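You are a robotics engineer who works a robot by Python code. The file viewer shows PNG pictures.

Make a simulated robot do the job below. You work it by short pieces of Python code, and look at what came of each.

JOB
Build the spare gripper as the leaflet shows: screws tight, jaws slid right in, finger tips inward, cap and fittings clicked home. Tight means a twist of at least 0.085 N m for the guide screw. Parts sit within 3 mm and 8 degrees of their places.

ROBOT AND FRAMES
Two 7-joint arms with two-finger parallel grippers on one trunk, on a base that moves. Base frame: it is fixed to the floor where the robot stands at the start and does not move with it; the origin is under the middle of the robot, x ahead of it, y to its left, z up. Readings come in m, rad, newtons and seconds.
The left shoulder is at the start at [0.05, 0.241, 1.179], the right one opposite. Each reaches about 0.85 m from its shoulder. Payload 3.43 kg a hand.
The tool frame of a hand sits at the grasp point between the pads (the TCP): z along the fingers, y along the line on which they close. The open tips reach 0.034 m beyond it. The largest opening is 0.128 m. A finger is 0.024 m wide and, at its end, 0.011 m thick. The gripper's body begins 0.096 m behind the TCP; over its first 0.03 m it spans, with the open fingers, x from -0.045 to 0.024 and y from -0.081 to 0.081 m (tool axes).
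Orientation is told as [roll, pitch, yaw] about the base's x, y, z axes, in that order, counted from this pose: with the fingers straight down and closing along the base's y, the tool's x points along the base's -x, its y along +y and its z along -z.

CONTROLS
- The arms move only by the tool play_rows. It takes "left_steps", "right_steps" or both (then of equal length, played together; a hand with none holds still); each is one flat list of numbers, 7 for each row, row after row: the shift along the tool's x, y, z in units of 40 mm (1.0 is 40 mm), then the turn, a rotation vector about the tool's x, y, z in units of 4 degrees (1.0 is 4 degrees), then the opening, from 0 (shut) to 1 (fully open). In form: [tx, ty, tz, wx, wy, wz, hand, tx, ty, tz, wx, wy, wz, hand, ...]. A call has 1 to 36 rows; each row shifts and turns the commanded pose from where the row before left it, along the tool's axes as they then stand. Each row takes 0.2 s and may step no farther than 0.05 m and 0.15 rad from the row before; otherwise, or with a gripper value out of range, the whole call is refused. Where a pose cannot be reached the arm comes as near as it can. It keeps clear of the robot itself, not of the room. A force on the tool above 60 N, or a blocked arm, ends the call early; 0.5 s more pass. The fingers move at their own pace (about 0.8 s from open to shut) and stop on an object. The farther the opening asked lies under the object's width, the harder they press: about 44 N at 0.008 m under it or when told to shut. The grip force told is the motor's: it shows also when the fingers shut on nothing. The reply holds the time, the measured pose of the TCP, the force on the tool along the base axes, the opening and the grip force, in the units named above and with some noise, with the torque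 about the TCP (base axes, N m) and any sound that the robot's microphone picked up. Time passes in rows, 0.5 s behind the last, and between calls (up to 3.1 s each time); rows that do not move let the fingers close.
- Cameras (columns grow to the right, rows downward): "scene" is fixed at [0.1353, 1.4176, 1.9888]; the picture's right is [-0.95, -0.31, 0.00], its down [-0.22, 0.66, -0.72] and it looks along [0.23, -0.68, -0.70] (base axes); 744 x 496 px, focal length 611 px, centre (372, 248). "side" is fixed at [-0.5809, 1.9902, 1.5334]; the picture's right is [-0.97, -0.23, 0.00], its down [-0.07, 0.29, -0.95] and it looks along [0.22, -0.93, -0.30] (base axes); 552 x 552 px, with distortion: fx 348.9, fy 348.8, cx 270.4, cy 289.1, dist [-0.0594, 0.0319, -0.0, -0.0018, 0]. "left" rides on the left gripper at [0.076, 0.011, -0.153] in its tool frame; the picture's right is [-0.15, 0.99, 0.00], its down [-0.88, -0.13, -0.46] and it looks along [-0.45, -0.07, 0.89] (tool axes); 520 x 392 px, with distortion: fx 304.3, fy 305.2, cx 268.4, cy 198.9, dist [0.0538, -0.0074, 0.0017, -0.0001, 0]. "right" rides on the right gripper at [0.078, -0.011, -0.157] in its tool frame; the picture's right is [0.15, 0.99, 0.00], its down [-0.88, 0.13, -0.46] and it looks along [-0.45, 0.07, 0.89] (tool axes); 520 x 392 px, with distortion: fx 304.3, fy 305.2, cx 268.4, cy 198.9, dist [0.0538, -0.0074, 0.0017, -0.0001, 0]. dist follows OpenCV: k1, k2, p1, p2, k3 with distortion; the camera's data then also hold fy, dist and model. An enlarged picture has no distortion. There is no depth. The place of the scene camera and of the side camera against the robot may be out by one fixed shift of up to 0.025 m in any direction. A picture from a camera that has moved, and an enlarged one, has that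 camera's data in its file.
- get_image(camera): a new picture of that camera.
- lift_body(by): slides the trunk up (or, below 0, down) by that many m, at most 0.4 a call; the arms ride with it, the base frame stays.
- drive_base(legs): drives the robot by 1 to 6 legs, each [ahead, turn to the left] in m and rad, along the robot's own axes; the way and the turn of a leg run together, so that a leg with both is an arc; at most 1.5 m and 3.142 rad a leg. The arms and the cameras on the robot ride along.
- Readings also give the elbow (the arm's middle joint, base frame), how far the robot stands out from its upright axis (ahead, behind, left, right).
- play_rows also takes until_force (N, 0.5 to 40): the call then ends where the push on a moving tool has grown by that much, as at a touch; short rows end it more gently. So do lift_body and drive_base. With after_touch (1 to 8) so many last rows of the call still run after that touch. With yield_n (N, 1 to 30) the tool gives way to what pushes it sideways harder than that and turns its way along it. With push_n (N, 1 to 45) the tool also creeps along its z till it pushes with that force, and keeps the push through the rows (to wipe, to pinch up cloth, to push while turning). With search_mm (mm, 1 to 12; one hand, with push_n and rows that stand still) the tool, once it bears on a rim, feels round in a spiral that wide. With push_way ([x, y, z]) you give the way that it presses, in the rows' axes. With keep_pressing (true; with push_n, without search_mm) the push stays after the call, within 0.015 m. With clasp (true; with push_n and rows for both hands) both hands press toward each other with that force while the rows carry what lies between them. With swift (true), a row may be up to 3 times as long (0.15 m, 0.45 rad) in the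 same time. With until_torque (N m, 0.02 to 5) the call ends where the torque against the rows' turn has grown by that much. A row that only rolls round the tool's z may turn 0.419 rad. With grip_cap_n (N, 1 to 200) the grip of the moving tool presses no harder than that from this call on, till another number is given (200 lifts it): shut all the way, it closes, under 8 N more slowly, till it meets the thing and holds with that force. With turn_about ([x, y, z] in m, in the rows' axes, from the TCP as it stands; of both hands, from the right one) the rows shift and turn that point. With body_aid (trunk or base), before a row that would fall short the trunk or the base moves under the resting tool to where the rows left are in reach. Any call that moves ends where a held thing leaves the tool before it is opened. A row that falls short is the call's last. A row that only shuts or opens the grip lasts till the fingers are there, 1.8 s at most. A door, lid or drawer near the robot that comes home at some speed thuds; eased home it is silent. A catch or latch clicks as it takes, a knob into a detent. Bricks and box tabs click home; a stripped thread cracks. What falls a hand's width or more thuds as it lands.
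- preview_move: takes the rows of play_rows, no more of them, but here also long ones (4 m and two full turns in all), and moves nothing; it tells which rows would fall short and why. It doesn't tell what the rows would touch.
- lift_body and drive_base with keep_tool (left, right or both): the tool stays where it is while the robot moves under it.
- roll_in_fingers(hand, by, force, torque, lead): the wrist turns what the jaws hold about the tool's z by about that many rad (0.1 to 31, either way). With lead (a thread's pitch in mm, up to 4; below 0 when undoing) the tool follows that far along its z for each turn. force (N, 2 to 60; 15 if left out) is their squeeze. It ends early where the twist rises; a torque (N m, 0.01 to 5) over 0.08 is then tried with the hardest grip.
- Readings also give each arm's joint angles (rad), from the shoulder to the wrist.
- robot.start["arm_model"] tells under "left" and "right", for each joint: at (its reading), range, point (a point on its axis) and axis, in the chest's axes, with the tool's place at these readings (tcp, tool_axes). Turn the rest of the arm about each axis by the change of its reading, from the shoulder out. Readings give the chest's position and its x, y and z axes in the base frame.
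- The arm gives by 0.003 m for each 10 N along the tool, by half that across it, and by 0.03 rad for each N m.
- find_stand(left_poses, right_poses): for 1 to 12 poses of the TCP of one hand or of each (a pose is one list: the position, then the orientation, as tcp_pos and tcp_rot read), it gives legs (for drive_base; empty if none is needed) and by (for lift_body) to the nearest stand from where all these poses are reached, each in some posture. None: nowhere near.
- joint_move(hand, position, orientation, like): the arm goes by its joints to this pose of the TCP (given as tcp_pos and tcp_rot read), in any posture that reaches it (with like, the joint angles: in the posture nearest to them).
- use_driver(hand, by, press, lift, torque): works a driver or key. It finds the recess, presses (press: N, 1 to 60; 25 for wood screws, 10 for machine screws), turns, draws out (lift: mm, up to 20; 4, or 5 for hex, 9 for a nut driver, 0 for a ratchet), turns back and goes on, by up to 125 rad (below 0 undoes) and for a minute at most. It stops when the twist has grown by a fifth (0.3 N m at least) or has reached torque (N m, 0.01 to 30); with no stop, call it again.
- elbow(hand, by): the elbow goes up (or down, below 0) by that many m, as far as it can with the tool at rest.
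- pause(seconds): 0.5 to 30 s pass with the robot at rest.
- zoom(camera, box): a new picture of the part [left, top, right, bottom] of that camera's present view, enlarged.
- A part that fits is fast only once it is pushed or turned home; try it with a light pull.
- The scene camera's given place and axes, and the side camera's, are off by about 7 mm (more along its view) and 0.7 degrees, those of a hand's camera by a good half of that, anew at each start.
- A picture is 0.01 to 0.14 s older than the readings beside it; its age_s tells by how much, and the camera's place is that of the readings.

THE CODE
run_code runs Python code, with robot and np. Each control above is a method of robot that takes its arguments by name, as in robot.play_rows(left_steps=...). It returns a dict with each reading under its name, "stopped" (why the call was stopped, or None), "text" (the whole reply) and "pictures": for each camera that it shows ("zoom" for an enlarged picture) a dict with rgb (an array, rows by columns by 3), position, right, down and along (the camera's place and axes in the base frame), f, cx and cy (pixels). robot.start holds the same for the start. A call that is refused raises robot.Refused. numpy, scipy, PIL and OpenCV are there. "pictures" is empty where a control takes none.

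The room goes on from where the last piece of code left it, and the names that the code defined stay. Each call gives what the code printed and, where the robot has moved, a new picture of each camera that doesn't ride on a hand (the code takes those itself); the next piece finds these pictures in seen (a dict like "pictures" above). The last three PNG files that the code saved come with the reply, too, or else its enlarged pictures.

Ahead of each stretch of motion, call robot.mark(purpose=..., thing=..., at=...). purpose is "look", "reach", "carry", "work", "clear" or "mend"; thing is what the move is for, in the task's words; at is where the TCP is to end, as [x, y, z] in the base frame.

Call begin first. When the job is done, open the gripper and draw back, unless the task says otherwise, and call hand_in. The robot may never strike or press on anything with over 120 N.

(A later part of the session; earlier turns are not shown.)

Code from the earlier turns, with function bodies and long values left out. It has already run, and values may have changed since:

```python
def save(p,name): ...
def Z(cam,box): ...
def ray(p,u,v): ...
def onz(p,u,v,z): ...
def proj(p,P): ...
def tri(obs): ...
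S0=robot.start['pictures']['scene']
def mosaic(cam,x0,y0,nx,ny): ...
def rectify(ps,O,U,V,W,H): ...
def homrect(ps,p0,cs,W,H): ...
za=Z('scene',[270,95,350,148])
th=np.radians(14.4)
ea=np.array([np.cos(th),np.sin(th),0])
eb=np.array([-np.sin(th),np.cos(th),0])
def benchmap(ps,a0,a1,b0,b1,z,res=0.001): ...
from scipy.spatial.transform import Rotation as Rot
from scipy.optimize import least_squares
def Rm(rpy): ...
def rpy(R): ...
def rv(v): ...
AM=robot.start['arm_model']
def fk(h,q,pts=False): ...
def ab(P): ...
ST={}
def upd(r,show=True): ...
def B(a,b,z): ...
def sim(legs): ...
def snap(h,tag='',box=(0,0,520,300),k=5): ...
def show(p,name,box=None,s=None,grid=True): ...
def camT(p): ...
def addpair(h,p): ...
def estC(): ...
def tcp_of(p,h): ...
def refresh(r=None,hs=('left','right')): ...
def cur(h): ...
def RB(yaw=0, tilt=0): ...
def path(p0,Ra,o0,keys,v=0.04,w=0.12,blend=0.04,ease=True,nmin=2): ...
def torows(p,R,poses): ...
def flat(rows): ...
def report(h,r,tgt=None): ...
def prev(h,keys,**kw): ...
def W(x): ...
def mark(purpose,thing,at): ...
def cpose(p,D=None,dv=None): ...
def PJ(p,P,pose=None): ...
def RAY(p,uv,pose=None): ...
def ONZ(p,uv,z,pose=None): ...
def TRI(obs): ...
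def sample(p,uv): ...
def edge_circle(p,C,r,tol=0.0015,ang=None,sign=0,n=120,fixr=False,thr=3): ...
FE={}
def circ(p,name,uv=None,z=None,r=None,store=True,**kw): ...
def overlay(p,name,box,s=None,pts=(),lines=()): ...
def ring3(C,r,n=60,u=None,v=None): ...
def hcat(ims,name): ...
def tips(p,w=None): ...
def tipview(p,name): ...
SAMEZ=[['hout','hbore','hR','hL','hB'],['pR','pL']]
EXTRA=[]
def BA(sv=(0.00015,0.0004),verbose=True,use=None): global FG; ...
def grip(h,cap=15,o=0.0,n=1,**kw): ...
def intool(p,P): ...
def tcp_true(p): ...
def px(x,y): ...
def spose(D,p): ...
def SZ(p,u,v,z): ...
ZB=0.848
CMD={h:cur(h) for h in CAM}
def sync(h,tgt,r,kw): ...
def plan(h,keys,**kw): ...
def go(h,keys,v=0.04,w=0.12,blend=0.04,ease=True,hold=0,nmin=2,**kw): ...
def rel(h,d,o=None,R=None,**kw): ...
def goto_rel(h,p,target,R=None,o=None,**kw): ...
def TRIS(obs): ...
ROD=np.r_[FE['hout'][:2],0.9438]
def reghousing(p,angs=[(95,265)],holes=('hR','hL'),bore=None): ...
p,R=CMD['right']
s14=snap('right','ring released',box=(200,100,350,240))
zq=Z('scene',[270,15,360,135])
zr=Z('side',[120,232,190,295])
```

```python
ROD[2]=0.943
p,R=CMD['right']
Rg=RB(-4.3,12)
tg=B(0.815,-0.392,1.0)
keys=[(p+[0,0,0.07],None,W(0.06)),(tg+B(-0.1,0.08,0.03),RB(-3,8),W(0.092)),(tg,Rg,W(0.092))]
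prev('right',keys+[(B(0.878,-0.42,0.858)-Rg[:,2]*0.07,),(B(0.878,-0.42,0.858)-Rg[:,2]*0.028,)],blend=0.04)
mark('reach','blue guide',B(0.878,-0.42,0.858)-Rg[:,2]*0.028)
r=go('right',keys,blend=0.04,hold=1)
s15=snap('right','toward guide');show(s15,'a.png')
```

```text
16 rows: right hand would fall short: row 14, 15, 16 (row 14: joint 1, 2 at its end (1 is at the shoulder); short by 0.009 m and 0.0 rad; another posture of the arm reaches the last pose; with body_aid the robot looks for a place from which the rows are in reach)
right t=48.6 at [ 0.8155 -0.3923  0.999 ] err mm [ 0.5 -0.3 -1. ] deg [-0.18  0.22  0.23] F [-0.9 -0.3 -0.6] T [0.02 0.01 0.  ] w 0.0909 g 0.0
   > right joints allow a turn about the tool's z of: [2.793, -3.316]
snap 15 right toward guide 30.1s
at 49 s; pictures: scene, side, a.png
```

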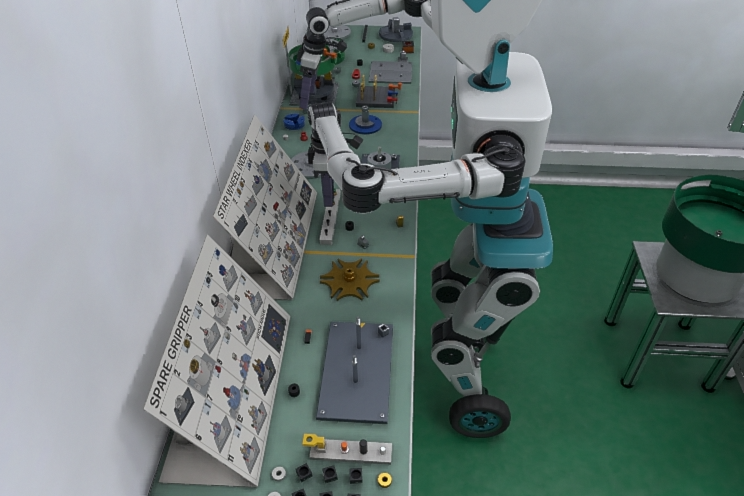

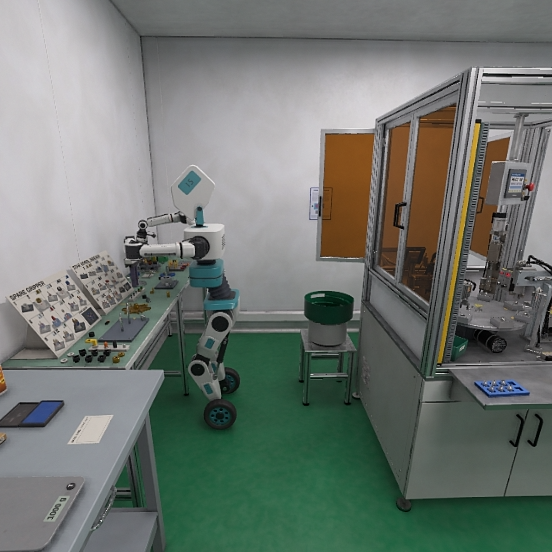

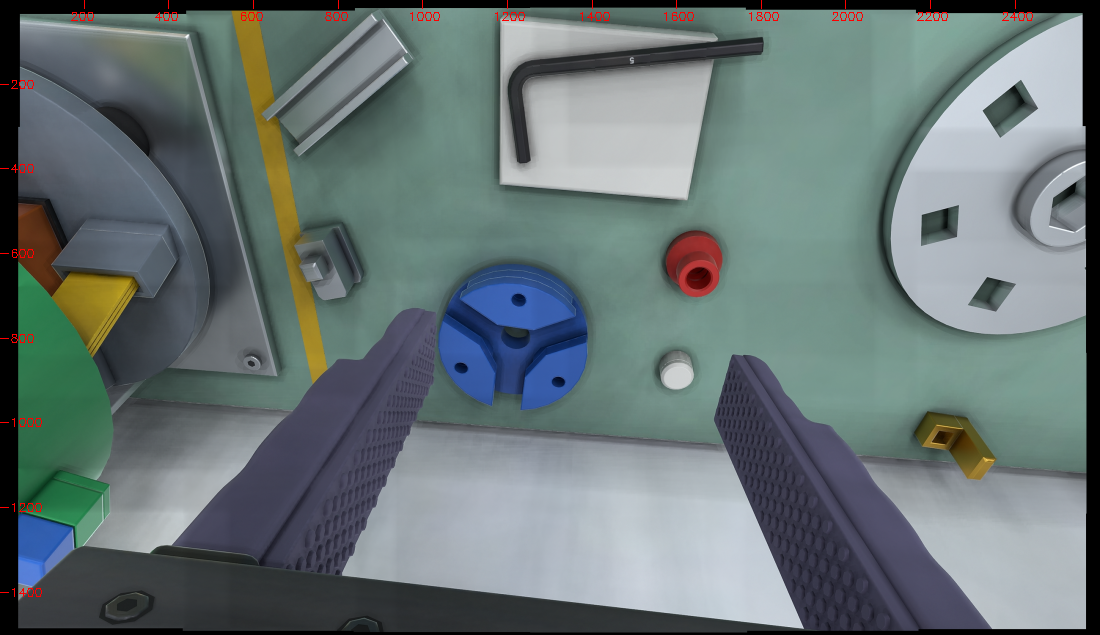

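```python
print(ST['right_joint angles'],ab(ST['right_elbow']))
k=2600/1100
for z in (0.866,0.868,0.870):
    hs=[edge_circle(s15,ONZ(s15,np.array(uv)*k,z),0.0033,tol=0.0012) for uv in ((518.5,299.5),(461,368),(558.5,382))]
    c=np.mean([e['C'] for e in hs],0)
    print(z,ab(c),[(round(np.degrees(np.arctan2((e['C']-c)@eb,(e['C']-c)@ea)),2),round(np.linalg.norm(e['C']-c)*1000,2),round(e['r']*1000,2)) for e in hs])
print('finger3',ab(ONZ(s15,(940*k,436*k),0.858)),'wall',ab(ONZ(s15,(600*k,437*k),0.848)))
show(s15,'a.png',(1000,580,1450,1000));show(s15,'b.png',(660,480,900,740))
for tilt in (12,16,20):
    Rg=RB(-4.3,tilt)
    prev('right',[(B(0.878,-0.42,0.858)-Rg[:,2]*0.07,Rg),(B(0.878,-0.42,0.858)-Rg[:,2]*0.028,)])
```

```text
[-1.033, 2.316, 0.827, 1.272, 1.937, -1.189, 0.363] [ 0.478  -0.449   1.2813]
0.866 [ 0.8833 -0.4237  0.866 ] [(np.float64(175.54), np.float64(28.76), np.float64(3.35)), (np.float64(-64.43), np.float64(28.75), np.float64(3.34)), (np.float64(55.53), np.float64(28.74), np.float64(3.33))]
0.868 [ 0.882  -0.4235  0.868 ] [(np.float64(175.54), np.float64(28.55), np.float64(3.33)), (np.float64(-64.43), np.float64(28.53), np.float64(3.31)), (np.float64(55.53), np.float64(28.53), np.float64(3.3))]
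0.87 [ 0.8807 -0.4233  0.87  ] [(np.float64(175.54), np.float64(28.33), np.float64(3.3)), (np.float64(-64.43), np.float64(28.32), np.float64(3.29)), (np.float64(55.53), np.float64(28.31), np.float64(3.28))]
finger3 [ 0.9209 -0.1893  0.858 ] wall [ 0.9492 -0.3733  0.848 ]
6 rows: right hand would fall short: row 4, 5, 6 (row 4: joint 1, 2 at its end (1 is at the shoulder); short by 0.011 m and 0.0 rad; another posture of the arm reaches the last pose; with body_aid the robot looks for a place from which the rows are in reach)
6 rows: right hand would fall short: row 5, 6 (row 5: joint 1, 2 at its end (1 is at the shoulder); short by 0.013 m and 0.0 rad; another posture of the arm reaches the last pose; with body_aid the robot looks for a place from which the rows are in reach)
6 rows: right hand would fall short: row 6 (row 6: joint 1, 2 at its end (1 is at the shoulder); short by 0.006 m and 0.0 rad; another posture of the arm reaches the last pose; with body_aid the robot looks for a place from which the rows are in reach)
at 49 s; pictures: scene, side, a.png, b.png
```

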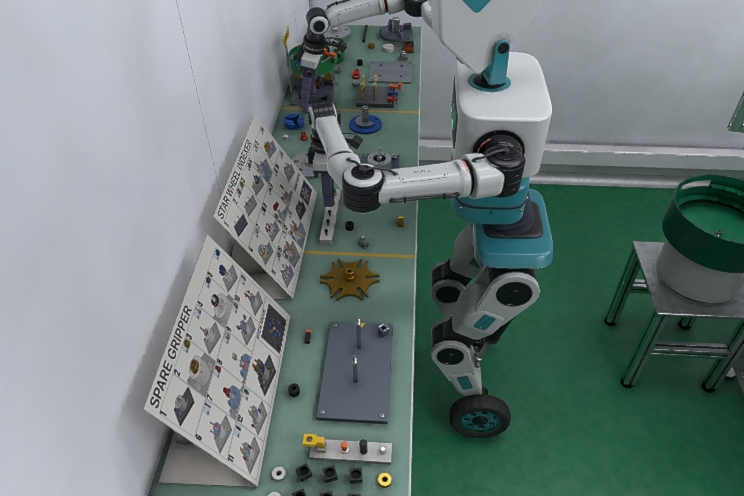

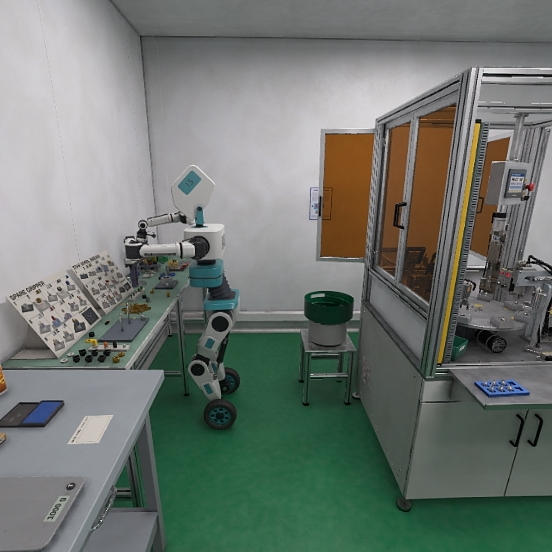

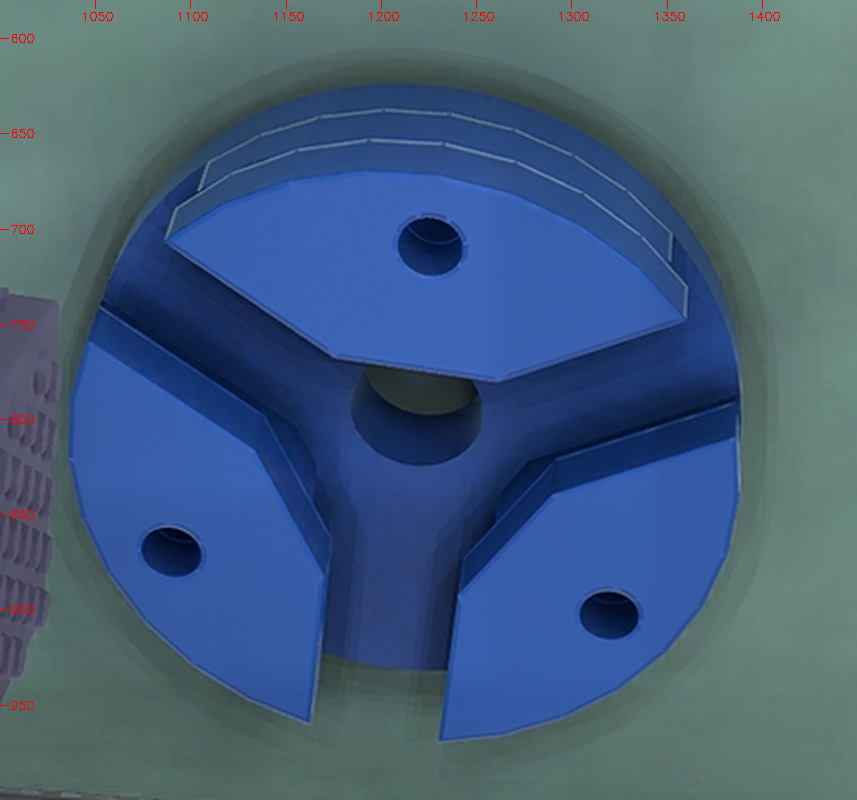

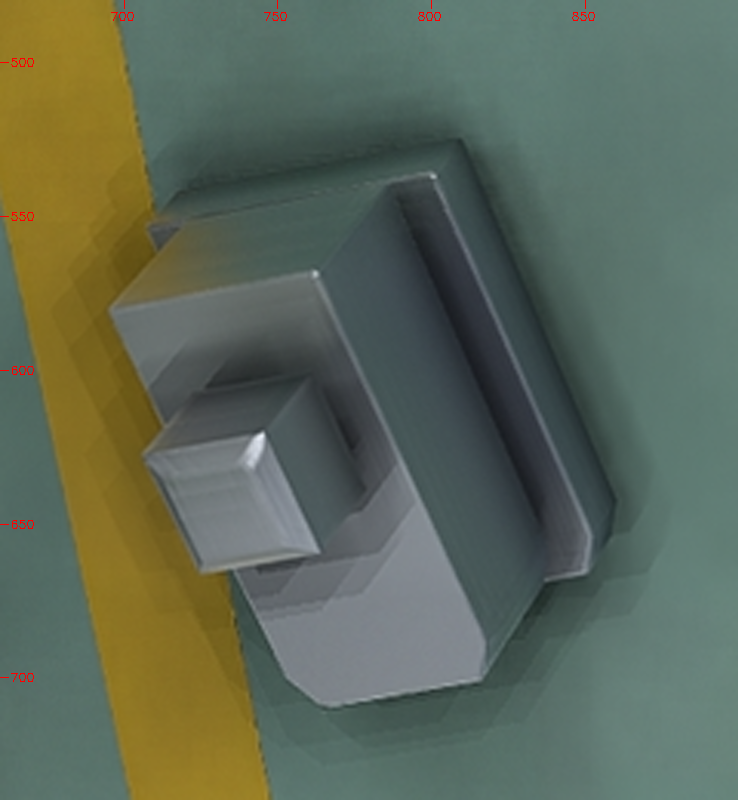

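```python
def chest():
    return np.array(ST['chest position']),np.array(ST['chest axes']).T
def fkw(h,q):
    c,Rc=chest();p,R,PP=fk(h,q,True);return c+Rc@p,Rc@R,[c+Rc@x for x in PP]
def ik(h,p,R,q0,wq=0.003):
    lo,hi=np.array(AM[h]['range']).T
    def f(q):
        P,Q,_=fkw(h,q);return np.r_[(P-p),0.2*Rot.from_matrix(Q@R.T).as_rotvec(),wq*(q-q0)]
    s=least_squares(f,np.clip(q0,lo+0.06,hi-0.06),bounds=(lo+0.05,hi-0.05));return s.x,np.linalg.norm(s.fun[:6])
qn=np.array(ST['right_joint angles']);print(ab(fkw('right',qn)[0]))
Rg=RB(-4.4,12);GC=B(0.8788,-0.423,0.873)
tgt=GC+[0,0,-0.015]-Rg[:,2]*0.11
for q0 in ([1.9,0.7,-2.3,1.0,1.9,-1.2,0.36],[1.9,0.7,1.3,1.0,1.2,1.7,0.3],[1.5,0.7,-1.5,1.0,1.5,-1.5,0.3],[1.5,0.7,1.5,1.0,-1.9,-1.5,0.3],[1.0,0.5,-0.8,1.0,1.0,-1.7,0.3]):
    q,e=ik('right',tgt,Rg,np.array(q0));print(np.round(q,2),round(e,4),'elbow',ab(fkw('right',q)[2][3]))
    if e<0.003:
        for s in np.linspace(0,1,7)[1:-1]:
            P,Q,PP=fkw('right',qn+(q-qn)*s);print('    tcp',ab(P),'z',np.round(ab(Q[:,2]),2),'elbow',ab(PP[3]))
```

```text
[ 0.816  -0.3922  1.0002]
[ 1.9   0.74 -2.22  0.97  1.97 -1.18  0.19] 0.0 elbow [ 0.5105 -0.4299  1.2442]
    tcp [ 0.728  -0.6047  1.0494] z [ 0.26 -0.15 -0.95] elbow [ 0.3746 -0.5033  1.296 ]
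    tcp [ 0.6279 -0.6874  0.9799] z [ 0.26 -0.04 -0.96] elbow [ 0.3041 -0.5351  1.241 ]
    tcp [ 0.6203 -0.6385  0.8647] z [ 0.25  0.19 -0.95] elbow [ 0.3056 -0.5411  1.1612]
    tcp [ 0.6919 -0.5229  0.8088] z [ 0.19  0.35 -0.92] elbow [ 0.3732 -0.5222  1.1172]
    tcp [ 0.7801 -0.4305  0.8429] z [ 0.13  0.3  -0.95] elbow [ 0.4608 -0.483   1.1464]
[ 1.66 -0.13  1.68  0.97  1.59  1.39  2.37] 0.0001 elbow [ 0.5893 -0.21    1.203 ]
    tcp [ 0.8488 -0.5499  1.3201] z [ 0.95  0.03 -0.32] elbow [ 0.3555 -0.5189  1.27  ]
    tcp [ 0.6186 -0.7744  1.5145] z [ 0.76 -0.34  0.55] elbow [ 0.2892 -0.5424  1.1724]
    tcp [ 0.357  -0.9513  1.3702] z [ 0.  -0.8  0.6] elbow [ 0.3258 -0.5157  1.0596]
    tcp [ 0.3659 -0.9556  1.033 ] z [-0.36 -0.92 -0.15] elbow [ 0.4408 -0.4427  1.0151]
    tcp [ 0.6327 -0.7505  0.8528] z [-0.09 -0.56 -0.82] elbow [ 0.5551 -0.3349  1.0751]
[ 1.56  0.81 -1.47  0.97  1.46 -1.44  0.23] 0.0 elbow [ 0.5082 -0.4433  1.1768]
    tcp [ 0.7425 -0.5944  1.0648] z [ 0.27 -0.18 -0.95] elbow [ 0.3834 -0.5005  1.2952]
    tcp [ 0.6446 -0.6959  1.0266] z [ 0.25 -0.16 -0.96] elbow [ 0.3135 -0.5323  1.2495]
    tcp [ 0.6163 -0.6879  0.9286] z [ 0.23  0.01 -0.97] elbow [ 0.3014 -0.5418  1.1748]
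    tcp [ 0.673  -0.6038  0.8592] z [ 0.19  0.17 -0.97] elbow [ 0.351  -0.5284  1.1175]
    tcp [ 0.7683 -0.4988  0.8702] z [ 0.16  0.18 -0.97] elbow [ 0.4347 -0.4942  1.1148]
[ 1.67 -0.13  1.71  0.97 -1.58 -1.37 -0.76] 0.0001 elbow [ 0.5891 -0.2109  1.2067]
    tcp [ 0.7781 -0.6507  1.2452] z [ 0.65 -0.39 -0.65] elbow [ 0.3553 -0.5188  1.2704]
    tcp [ 0.5664 -0.8671  1.2948] z [ 0.56 -0.73 -0.39] elbow [ 0.2891 -0.5424  1.1728]
    tcp [ 0.4247 -0.9452  1.099 ] z [ 0.31 -0.77 -0.56] elbow [ 0.3261 -0.5159  1.0603]
    tcp [ 0.5073 -0.8481  0.8669] z [ 0.25 -0.46 -0.85] elbow [ 0.4417 -0.4432  1.0167]
    tcp [ 0.7125 -0.6374  0.8181] z [ 0.26 -0.08 -0.96] elbow [ 0.5558 -0.3357  1.078 ]
[ 1.24  0.69 -0.73  0.97  0.95 -1.69  0.14] 0.0 elbow [ 0.5188 -0.4198  1.1109]
    tcp [ 0.7499 -0.5912  1.0731] z [ 0.28 -0.21 -0.94] elbow [ 0.3864 -0.5025  1.2875]
    tcp [ 0.6525 -0.7025  1.0496] z [ 0.25 -0.22 -0.94] elbow [ 0.3181 -0.5341  1.2389]
    tcp [ 0.6122 -0.7148  0.9602] z [ 0.21 -0.1  -0.97] elbow [ 0.3028 -0.5413  1.1605]
    tcp [ 0.6576 -0.6476  0.883 ] z [ 0.18  0.04 -0.98] elbow [ 0.3473 -0.5231  1.0926]
    tcp [ 0.7564 -0.5379  0.8792] z [ 0.16  0.1  -0.98] elbow [ 0.4319 -0.4814  1.0709]
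at 49 s; pictures: none, as the robot has not moved
```

```python
H=FE['hout'][:3].copy()
for tilt in (22,24,26,28):
    Rg=RB(-4.4,tilt);tip=GC+[0,0,-0.025+0.002+0.012*np.sin(np.radians(tilt))]-rv([0,0,th])@np.array([0,0,0])
    tip=tip+0.004*np.array([*(Rg[:2,2]/np.linalg.norm(Rg[:2,2])),0])
    tg=tip-Rg[:,2]*0.034
    Rz=rv([0,0,np.radians(64.4)]);tg2=H+[0,0,0.025]+Rz@(tg-GC)
    print(tilt,ab(tg),ab(tg2))
    prev('right',[(tg+[0,0,0.04]-0.015*ea,Rg),(tg,),(tg+B(-0.02,0,0.08),),(tg2+[0,0,0.07],Rz@Rg),(tg2,)],blend=0.001)
```

```text
22 [ 0.8701 -0.4223  0.886 ] [ 0.5696 -0.1761  0.942 ]
23 rows: every row is in reach
24 [ 0.869  -0.4222  0.8859] [ 0.5691 -0.1771  0.9419]
23 rows: every row is in reach
26 [ 0.8679 -0.4222  0.8858] [ 0.5685 -0.178   0.9418]
24 rows: every row is in reach
28 [ 0.8669 -0.4221  0.8857] [ 0.568  -0.1789  0.9417]
24 rows: every row is in reach
at 49 s; pictures: scene, side
```

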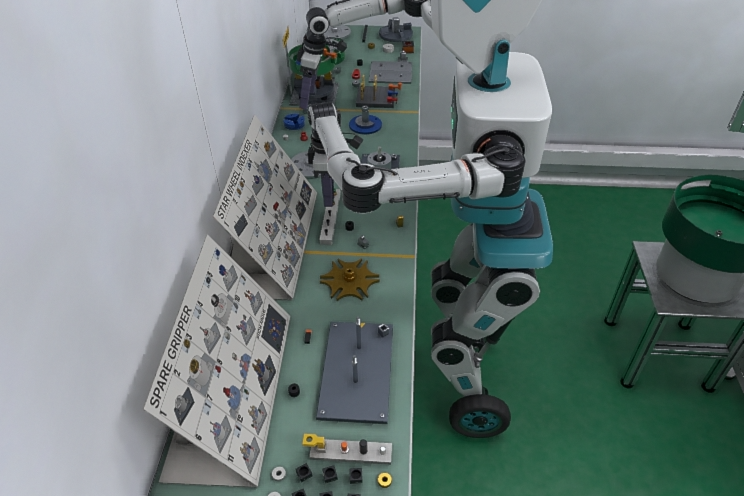

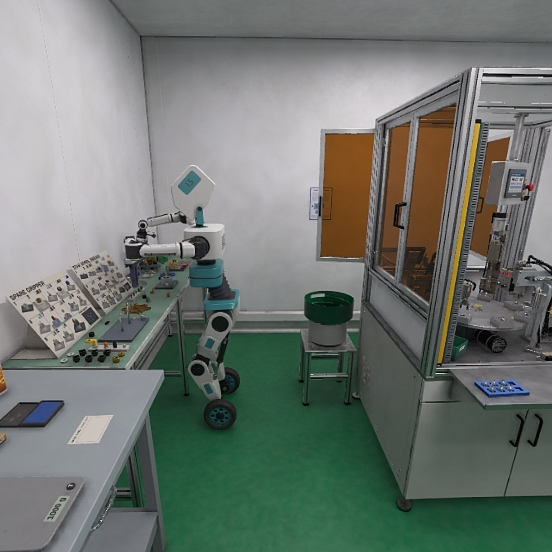

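```python
tilt=25;Rg=RB(-4.4,tilt)
def hdir(R): 
    d=np.array([R[0,2],R[1,2],0]);return d/np.linalg.norm(d)
tip=GC+[0,0,-0.025+0.0025+0.012*np.sin(np.radians(tilt))]+0.004*hdir(Rg)
tgG=tip-Rg[:,2]*0.034
q,e=ik('right',tgG,Rg,qn);print(np.round(q,2),e)
mark('reach','blue guide',tgG)
r=go('right',[(tgG-Rg[:,2]*0.05,Rg),(tgG-Rg[:,2]*0.012,)],blend=0.02,v=0.03,hold=1)
print(ST['right_joint angles'])
s16=snap('right','at guide',box=(60,40,520,260));show(s16,'a.png',(300,200,2600,1300))
```

```text
[-1.1   2.52  0.28  1.24  2.34 -0.46  0.19] 0.005855960550239011
right t=50.4 at [ 0.8626 -0.422   0.897 ] err mm [-0.8 -0.2 -0.3] deg [ 0.21 -0.01 -0.09] F [ 0.1 -0.8 -0.1] T [-0.   -0.01  0.02] w 0.0909 g 0.1
   > right joints allow a turn about the tool's z of: [2.793, -3.316]
[-1.161, 2.382, 0.541, 1.237, 2.005, -0.611, 0.347]
snap 16 right at guide 16.8s
at 50 s; pictures: scene, side, a.png
```

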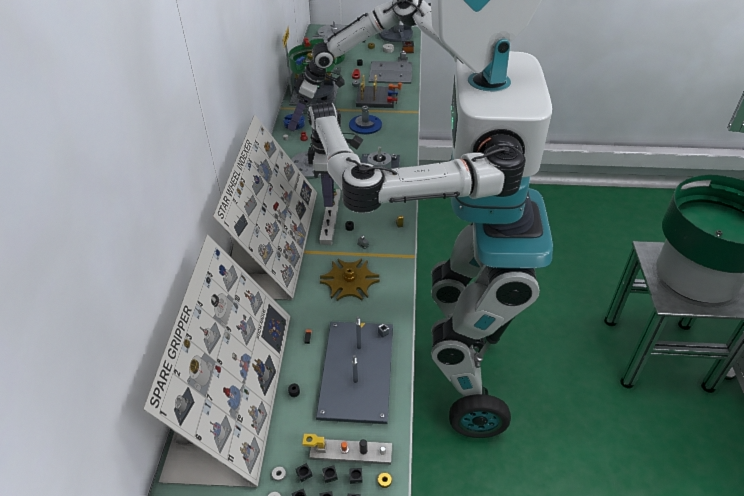

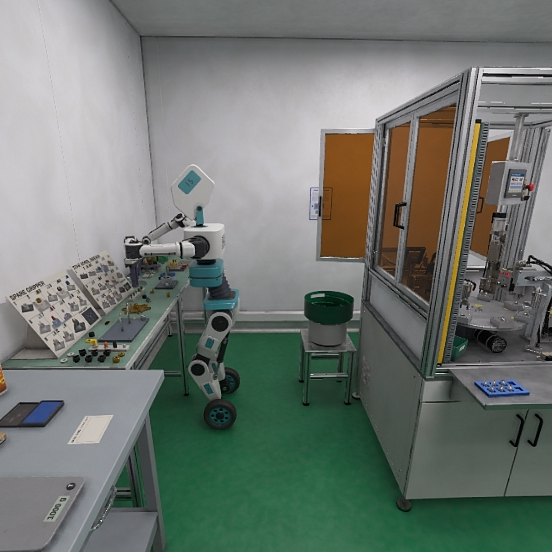

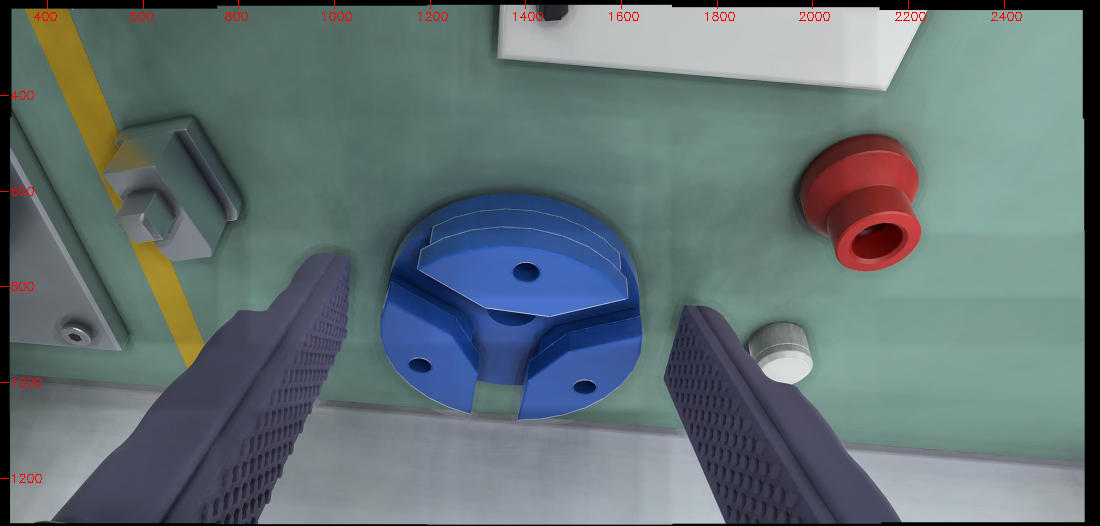

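```python
for nm,uv in zip(('g1','g2','g3'),((518.5,299.5),(461,368),(558.5,382))): circ(s15,nm,np.array(uv)*2600/1100,0.873,0.0033,tol=0.0008)
for nm in ('g1','g2','g3'): circ(s16,nm,tol=0.0015)
SAMEZ.append(['g1','g2','g3'])
BA(sv=(0.0003,0.0006),verbose=False)
gh=np.array([FE[n][:3] for n in ('g1','g2','g3')]);GC=gh.mean(0);print(ab(GC),np.linalg.norm(gh-GC,axis=1),[np.degrees(np.arctan2((g-GC)@eb,(g-GC)@ea)) for g in gh])
tip=np.r_[GC[:2],ZB+0.0025+0.012*np.sin(np.radians(tilt))]+0.004*hdir(Rg);tgG=tip-Rg[:,2]*0.034
r=goto_rel('right',s16,tgG,v=0.008,until_force=6)
r=grip('right',30)
print(ST['right_joint angles'])
s17=snap('right','guide gripped',box=(200,100,350,240));show(s17,'a.png',(1000,500,1750,1200))
```

```text
g1        s15 [ 0.8508 -0.4209  0.873 ] r 3.26 rms 0.02 n 120
g2        s15 [ 0.8908 -0.4483  0.873 ] r 3.25 rms 0.03 n 120
g3        s15 [ 0.8946 -0.4     0.873 ] r 3.24 rms 0.03 n 120
g1        s16 [ 0.8516 -0.4214  0.873 ] r 3.26 rms 0.02 n 120
g2        s16 [ 0.8916 -0.4489  0.873 ] r 3.25 rms 0.02 n 120
g3        s16 [ 0.8955 -0.4005  0.873 ] r 3.25 rms 0.02 n 120
cost 53.1 FG [ 0.59 11.71 33.9 ] tips rms 0.7
left [ -3.05  -0.69 -12.77   6.42  -1.23  -7.32] sd [0.3  0.51 0.54 2.15 1.27 0.9 ]
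right [-3.17 -0.89  2.38 -2.3  -2.65 -0.83] sd [0.21 0.32 0.55 1.06 0.95 0.73]
[ 0.879  -0.4232  0.8734] [0.02802 0.02799 0.02801] [np.float64(175.54412743185395), np.float64(-64.46666169401765), np.float64(55.49105432155781)]
right t=51.8 at [ 0.8704 -0.4226  0.8866] err mm [ 1.  -0.2 -0.1] deg [ 0.19  0.01 -0.06] F [ 0.2 -0.   0.5] T [ 0.01 -0.    0.  ] w 0.0909 g 0.1
   > right joints allow a turn about the tool's z of: [2.793, -3.142]
right t=53.2 at [ 0.8705 -0.4223  0.8865] F [ 1.  -0.2 -0.6] T [ 0.   -0.02 -0.01] w 0.0715 g 28.5
   > right joints allow a turn about the tool's z of: [2.793, -3.142]
[-1.166, 2.466, 0.421, 1.185, 2.204, -0.539, 0.243]
snap 17 right guide gripped 3.6s
at 53 s; pictures: scene, side, a.png
```

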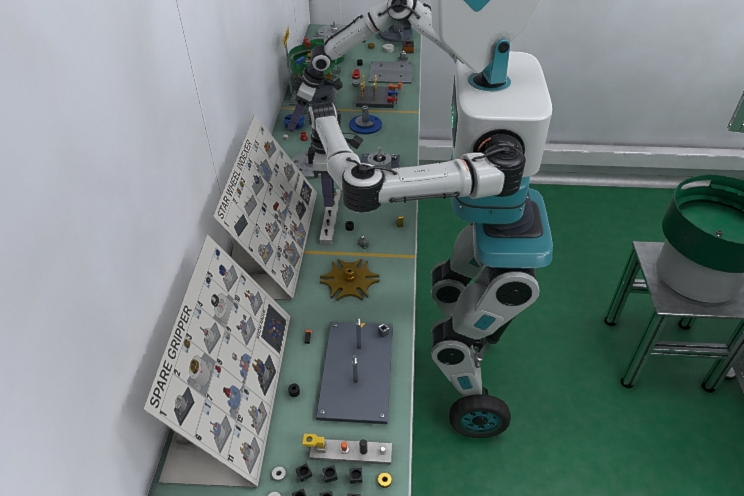

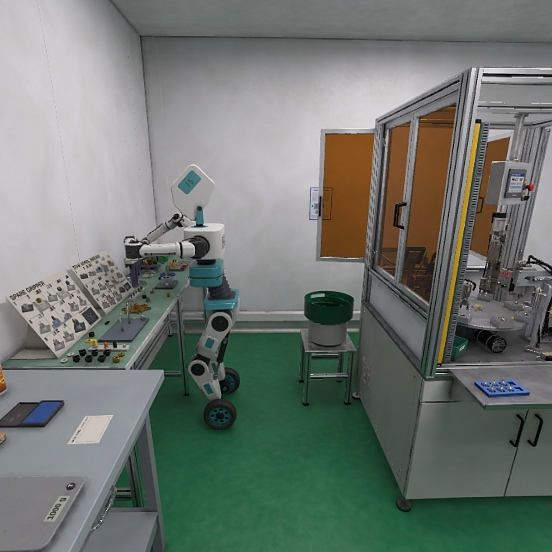

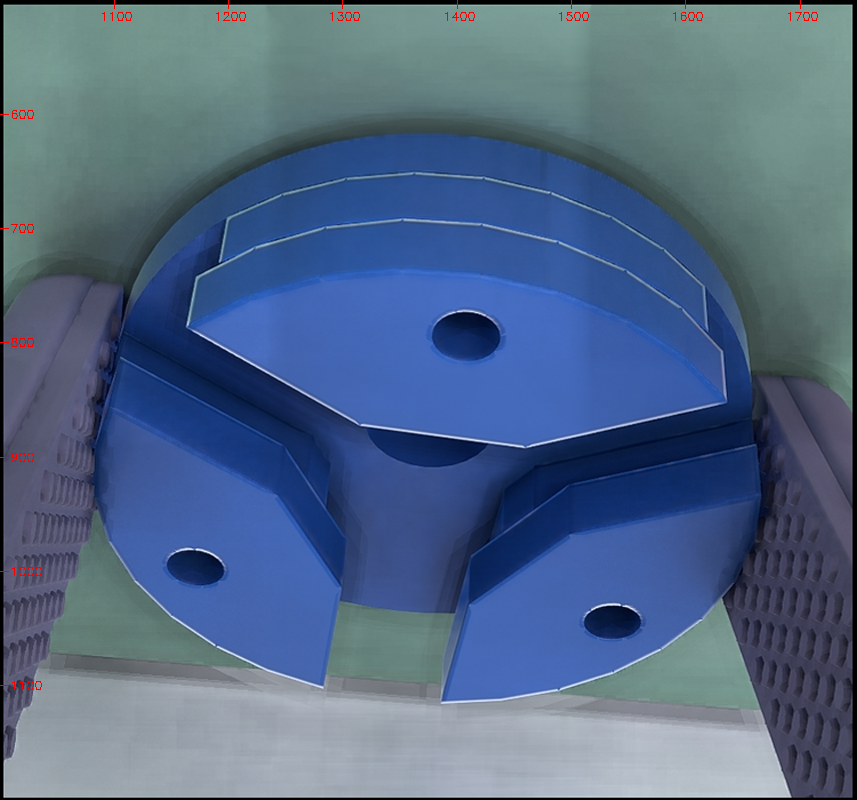

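```python
gs=[edge_circle(s17,FE[n][:3],0.00325,tol=0.0012) for n in ('g1','g2','g3')]
print([ (ab(e['C']),round(e['r']*1000,2),round(e['rms'],2)) for e in gs])
gt=np.array([intool(s17,e['C']) for e in gs]);t17,R17=tcp_true(s17);gup=R17.T@np.array([0,0,1.])
def ang(v): return np.degrees(np.arctan2(v@eb,v@ea))
H=FE['hout'][:3].copy()
HA=np.mean([ang(FE['hB'][:3]-H),ang(FE['hL'][:3]-H)-120,ang(FE['hR'][:3]-H)+120]);print('housing angle',HA)
gc=np.mean([e['C'] for e in gs],0);ga=np.mean([ang(gs[1]['C']-gc),ang(gs[2]['C']-gc)-120,ang(gs[0]['C']-gc)-240]);print(ga)
Rn=rv([0,0,np.radians(HA-ga)])@R17
tg=np.r_[H[:2],0.943+0.004+0.0254]-Rn@gt.mean(0)
p,R=CMD['right']
keys=[(p+B(-0.02,0,0.07),),(B(0.72,-0.31,1.01),rv([0,0,np.radians(30)])@R17),(tg+B(0.01,-0.01,0.025),Rn),(tg,)]
prev('right',keys,blend=0.04)
mark('carry','blue guide',tg-[0,0,0.043])
r=go('right',keys,blend=0.04,hold=2);print(ST['right_joint angles'])
s18=snap('right','guide over rod',box=(170,30,380,240));show(s18,'a.png',(850,150,1900,1200))
```

```text
[(array([ 0.853 , -0.4208,  0.8734]), np.float64(3.27), np.float64(0.03)), (array([ 0.8931, -0.4483,  0.8734]), np.float64(3.26), np.float64(0.02)), (array([ 0.897 , -0.3998,  0.8734]), np.float64(3.27), np.float64(0.02))]
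housing angle -0.05332198297528517
-64.53716702825034
18 rows: every row is in reach
right t=57.3 at [ 0.5682 -0.1767  0.9837] err mm [-0.6  0.9 -1.8] deg [-0.11 -0.04 -0.1 ] F [-0.3 -0.  -1.8] T [ 0.01 -0.    0.  ] w 0.0715 g 28.3
   > right joints allow a turn about the tool's z of: [3.491, -2.967]
[-0.367, 2.213, 0.297, 2.461, 1.892, -0.599, -0.037]
snap 18 right guide over rod 8.5s
at 57 s; pictures: scene, side, a.png
```

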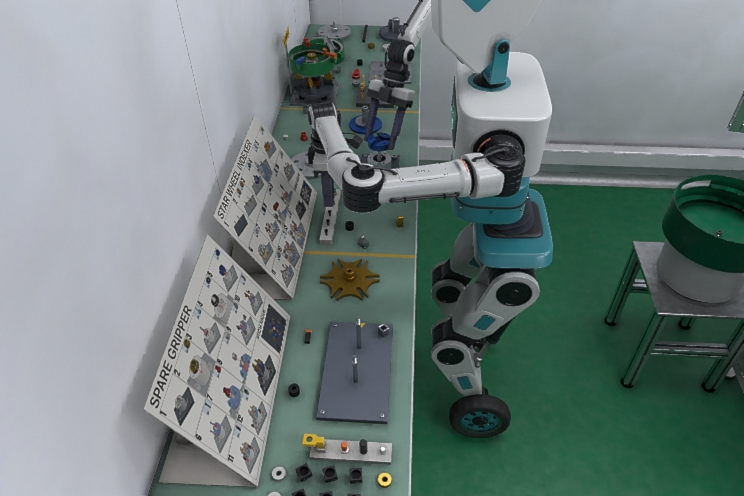

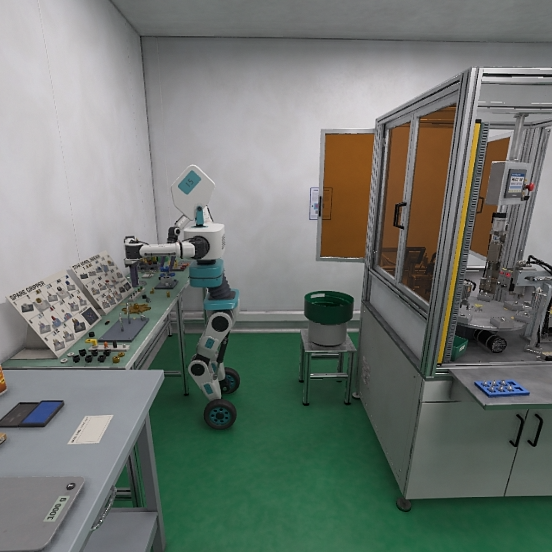

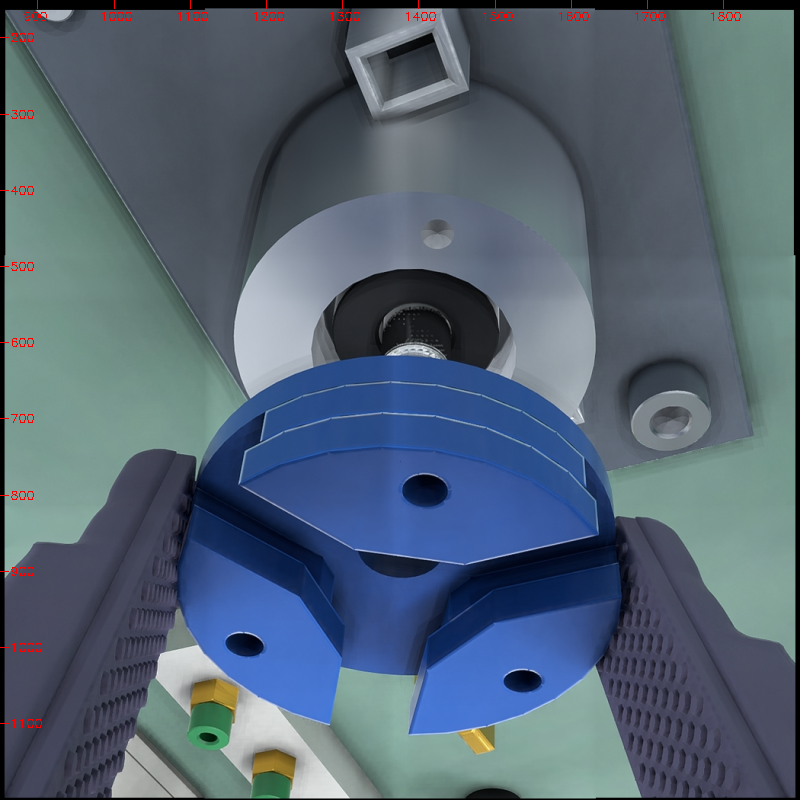

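```python
reghousing(s18,angs=[(145,335)],holes=('hR',),bore=[(195,285)])
def guide_state(p):
    t,Rt=tcp_true(p);gs=[edge_circle(p,t+Rt@g,0.00326,tol=0.0008) for g in gt]
    print([ (ab(e['C']-t-Rt@g),round(e['r']*1000,2),round(e['rms'],2)) for e,g in zip(gs,gt)])
    gc=np.mean([e['C'] for e in gs],0);ga=np.mean([ang(gs[1]['C']-gc),(ang(gs[2]['C']-gc)-120),(ang(gs[0]['C']-gc)+120)])
    print('centre-H',ab(gc-FE['hout'][:3]),'angle',ga-HA,'up',ab(Rt@gup));return gc,ga
gc,ga=guide_state(s18)
overlay(s18,'a.png',(1050,350,1750,1150));
```

```text
hout      s18 [ 0.5735 -0.1673  0.9043] r 35.74 rms 0.02 n 41
hbore     s18 [ 0.5735 -0.1674  0.9043] r 20.09 rms 0.04 n 29
hR        s18 [ 0.5596 -0.1913  0.9043] r 2.96 rms 0.03 n 106
cost 65.5 FG [ 0.69 11.74 33.54] tips rms 0.71
left [ -2.85  -0.35 -13.36   6.96  -1.47  -7.49] sd [0.3  0.52 0.48 2.15 1.27 0.9 ]
right [-3.08 -0.55  1.56 -1.54 -2.86 -0.91] sd [0.21 0.32 0.47 1.05 0.95 0.73]
H [ 0.5738 -0.1682  0.905 ]
[(array([-0.0001,  0.0001,  0.    ]), np.float64(3.29), np.float64(0.02)), (array([ 0.0001,  0.0002, -0.    ]), np.float64(3.28), np.float64(0.02)), (array([-0.0001,  0.0003, -0.    ]), np.float64(3.29), np.float64(0.02))]
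centre-H [-0.0001 -0.0001  0.0662] angle -0.1176319258045603 up [-0.0009  0.0022  1.    ]
at 57 s; pictures: a.png
```

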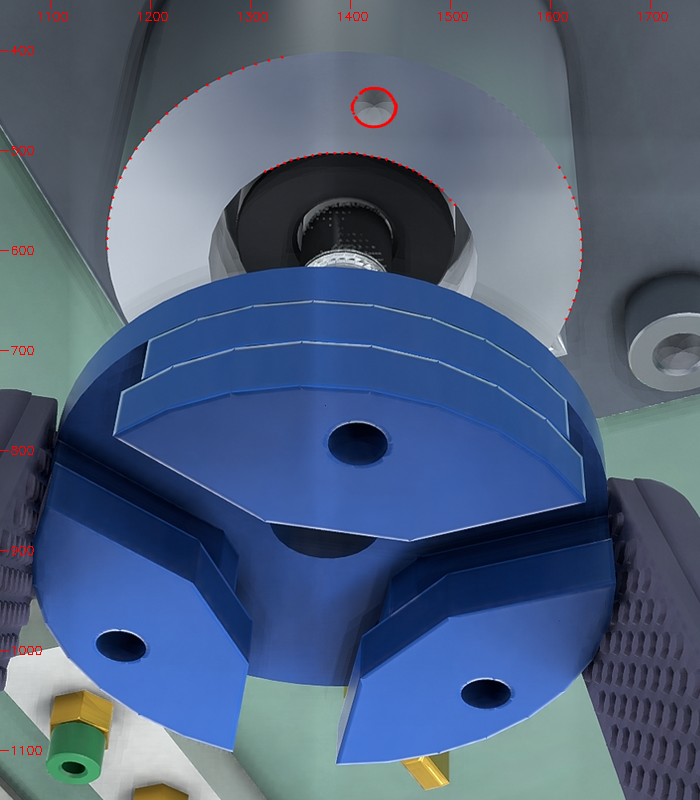

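```python
def _sc(F):
    o=[]
    for g in (('hR','hL','hB'),('g1','g2','g3')):
        if g[0] in F:
            P=np.array([F[n][:2] for n in g]);o.append((np.linalg.norm(P-P.mean(0),axis=1).mean()-0.028)/0.00001)
    return np.array(o)
EXTRA.clear();EXTRA.append(_sc)
BA(sv=(0.0004,0.0006))
def holes_fit(p,C0,r=0.00326,tol=0.0008):
    # three holes on a 28 mm circle, level; depth from the scale
    es=[edge_circle(p,c,r,tol=tol) for c in C0];P=np.array([e['C'] for e in es]);c=P.mean(0)
    s=0.028/np.linalg.norm(P-c,axis=1).mean();o=cpose(p)[0];P=o+(P-o)*s;c=P.mean(0)
    a=[(ang(x-c)+60)%120-60 for x in P]
    return c,np.mean(a),P,np.round(np.linalg.norm(P-c,axis=1)*1000,2)
t,Rt=tcp_true(s18);c,a_,P,rr=holes_fit(s18,[t+Rt@g for g in gt]);print(ab(c-FE['hout'][:3]),a_-HA,rr)
```

```text
cost 53.4 FG [ 0.69 11.74 33.67] tips rms 0.69
left [ -2.87  -0.47 -13.21   6.71  -1.34  -7.31] sd [0.32 0.52 0.5  2.18 1.34 0.92]
right [-3.08 -0.58  1.67 -1.36 -2.88 -0.73] sd [0.23 0.32 0.49 1.09 1.02 0.76]
hout     [ 0.5738 -0.1682  0.9048] r 35.99 sd [0.21 0.17 0.52] {2: 0.03, 0: 0.04, 3: 0.02, 4: 0.04, 5: 0.02, 1: 0.03, 9: 0.04, 10: 0.03, 13: 0.02, 14: 0.02, 18: 0.06}
hbore    [ 0.5738 -0.1682  0.9048] r 20.39 sd [0.21 0.17 0.52] {2: 0.04, 0: 0.04, 3: 0.04, 5: 0.04, 1: 0.04, 9: 0.04, 10: 0.04, 13: 0.04, 14: 0.04, 18: 0.05}
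hR       [ 0.5598 -0.1925  0.9048] r 2.97 sd [0.2  0.17 0.52] {2: 0.01, 0: 0.02, 3: 0.01, 4: 0.03, 5: 0.02, 9: 0.02, 10: 0.03, 13: 0.02, 18: 0.04}
hL       [ 0.5599 -0.144   0.9048] r 2.98 sd [0.21 0.17 0.52] {2: 0.02, 0: 0.04, 4: 0.02, 5: 0.03, 9: 0.02, 10: 0.04, 13: 0.02}
hB       [ 0.6018 -0.1683  0.9048] r 2.97 sd [0.21 0.17 0.52] {2: 0.02, 3: 0.02, 5: 0.02, 14: 0.01}
spr      [ 0.5652 -0.3081  0.8681] r 19.39 sd [0.29 0.24 0.82] {2: 0.05, 0: 0.05}
ring     [ 0.5005 -0.3896  0.8556] r 16.97 sd [0.28 0.21 0.79] {2: 0.03, 0: 0.04, 3: 0.03, 6: 0.08}
g1       [ 0.8507 -0.421   0.8739] r 3.26 sd [0.41 0.33 0.6 ] {15: 0.03, 16: 0.02}
g2       [ 0.8906 -0.4484  0.8739] r 3.25 sd [0.42 0.34 0.6 ] {15: 0.04, 16: 0.03}
g3       [ 0.8944 -0.4001  0.8739] r 3.24 sd [0.42 0.34 0.6 ] {15: 0.03, 16: 0.03}
boltL    [ 0.6219 -0.0952  0.8639] {1: 0.06, 2: 0.07, 0: 0.05, 9: 0.07}
{0: [0.34, 0.35, 0.19, -0.3, 0.31, -0.25], 1: [-0.12, 0.04, 0.02, -0.07, -0.07, 0.01], 2: [0.27, -0.56, 0.26, 0.36, -0.03, 0.56], 3: [-0.33, -0.09, -0.12, 0.08, -0.09, -0.57], 4: [0.07, 0.54, 0.82, -0.22, 0.05, -0.16], 5: [0.84, 0.28, 0.66, -0.11, 0.27, -0.01], 6: [-0.27, -0.65, -0.32, 0.27, -0.11, -0.01], 9: [-0.77, -0.46, 0.0, 0.25, -0.25, 0.01], 10: [-0.1, 0.74, -0.28, -0.24, -0.17, 0.18], 13: [0.21, 0.48, -0.04, -0.22, 0.12, -0.01], 14: [0.3, -0.38, -0.24, 0.15, 0.14, 0.02], 15: [-0.21, 0.16, 0.09, -0.1, -0.12, 0.08], 16: [0.2, -0.13, -0.14, 0.01, 0.06, -0.15], 18: [-0.67, -0.0, -1.21, 0.08, -0.22, -0.05]}
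[-0.0006 -0.0013  0.0674] -0.12520867637295988 [27.98 27.97 28.04]
at 57 s; pictures: none, as the robot has not moved
```

```python
gt=np.array([intool(s18,x) for x in P])
p,R=CMD['right']
d=B(0.0005,0.001,0);Rn=rv([0,0,np.radians(0.12)])@R
mark('carry','blue guide',p+[0,0,-0.0425])
r=go('right',[(p+d+[0,0,-0.003],Rn),(p+d+[0,0,-0.040],)],v=0.006,blend=0.001,until_force=4,hold=1);print(ST['right_joint angles'])
s19=snap('right','guide near seat',box=(190,70,360,240));show(s19,'a.png',(950,350,1800,1200))
```

```text
right t=59.9 at [ 0.5676 -0.175   0.9443] err mm [-1.6  1.4 -1. ] deg [-0.15  0.03 -0.16] F [ 0.2 -0.  -2.1] T [-0.02 -0.03  0.01] w 0.0715 g 28.4
   > right joints allow a turn about the tool's z of: [3.142, -3.142]
[-0.511, 2.297, 0.25, 2.464, 1.662, -0.436, 0.127]
snap 19 right guide near seat 5.2s
at 60 s; pictures: scene, side, a.png
```

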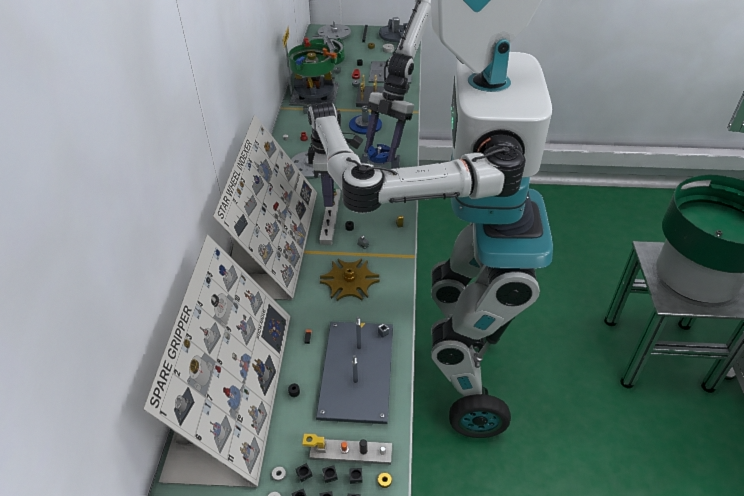

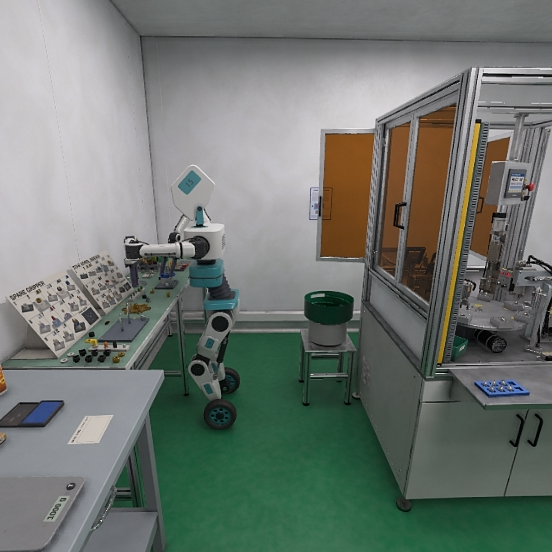

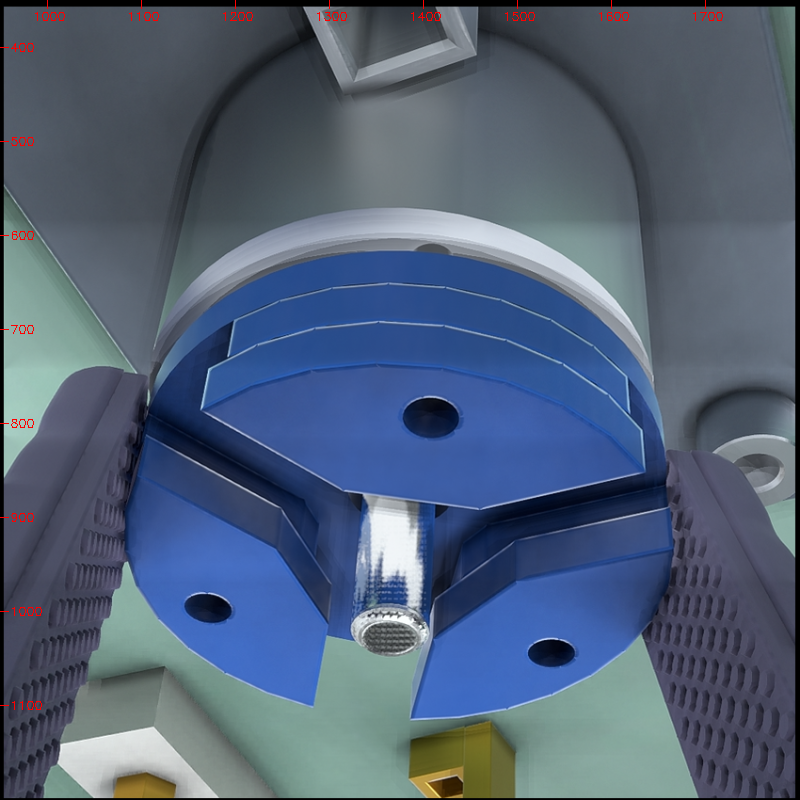

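```python
t,Rt=tcp_true(s19);c,a_,P,rr=holes_fit(s19,[t+Rt@g for g in gt]);H=FE['hout'][:3].copy();print(ab(c-H),a_-HA,rr)
overlay(s19,'a.png',(1050,500,1700,1130),lines=[ring3(H,0.036),ring3(c,0.036),ring3(c-[0,0,0.025],0.036),ring3(c-[0,0,0.02],0.036),ring3(FE['hR'][:3],0.003)]);
overlay(s17,'b.png',(1050,500,1700,1130),lines=[ring3(np.r_[B(0.881,-0.423,0)[:2],z],0.036) for z in (0.848,0.8734)]);
```

```text
[-0.0016  0.0015  0.0272] -0.08792301028454691 [27.99 27.97 28.04]
at 60 s; pictures: a.png, b.png
```

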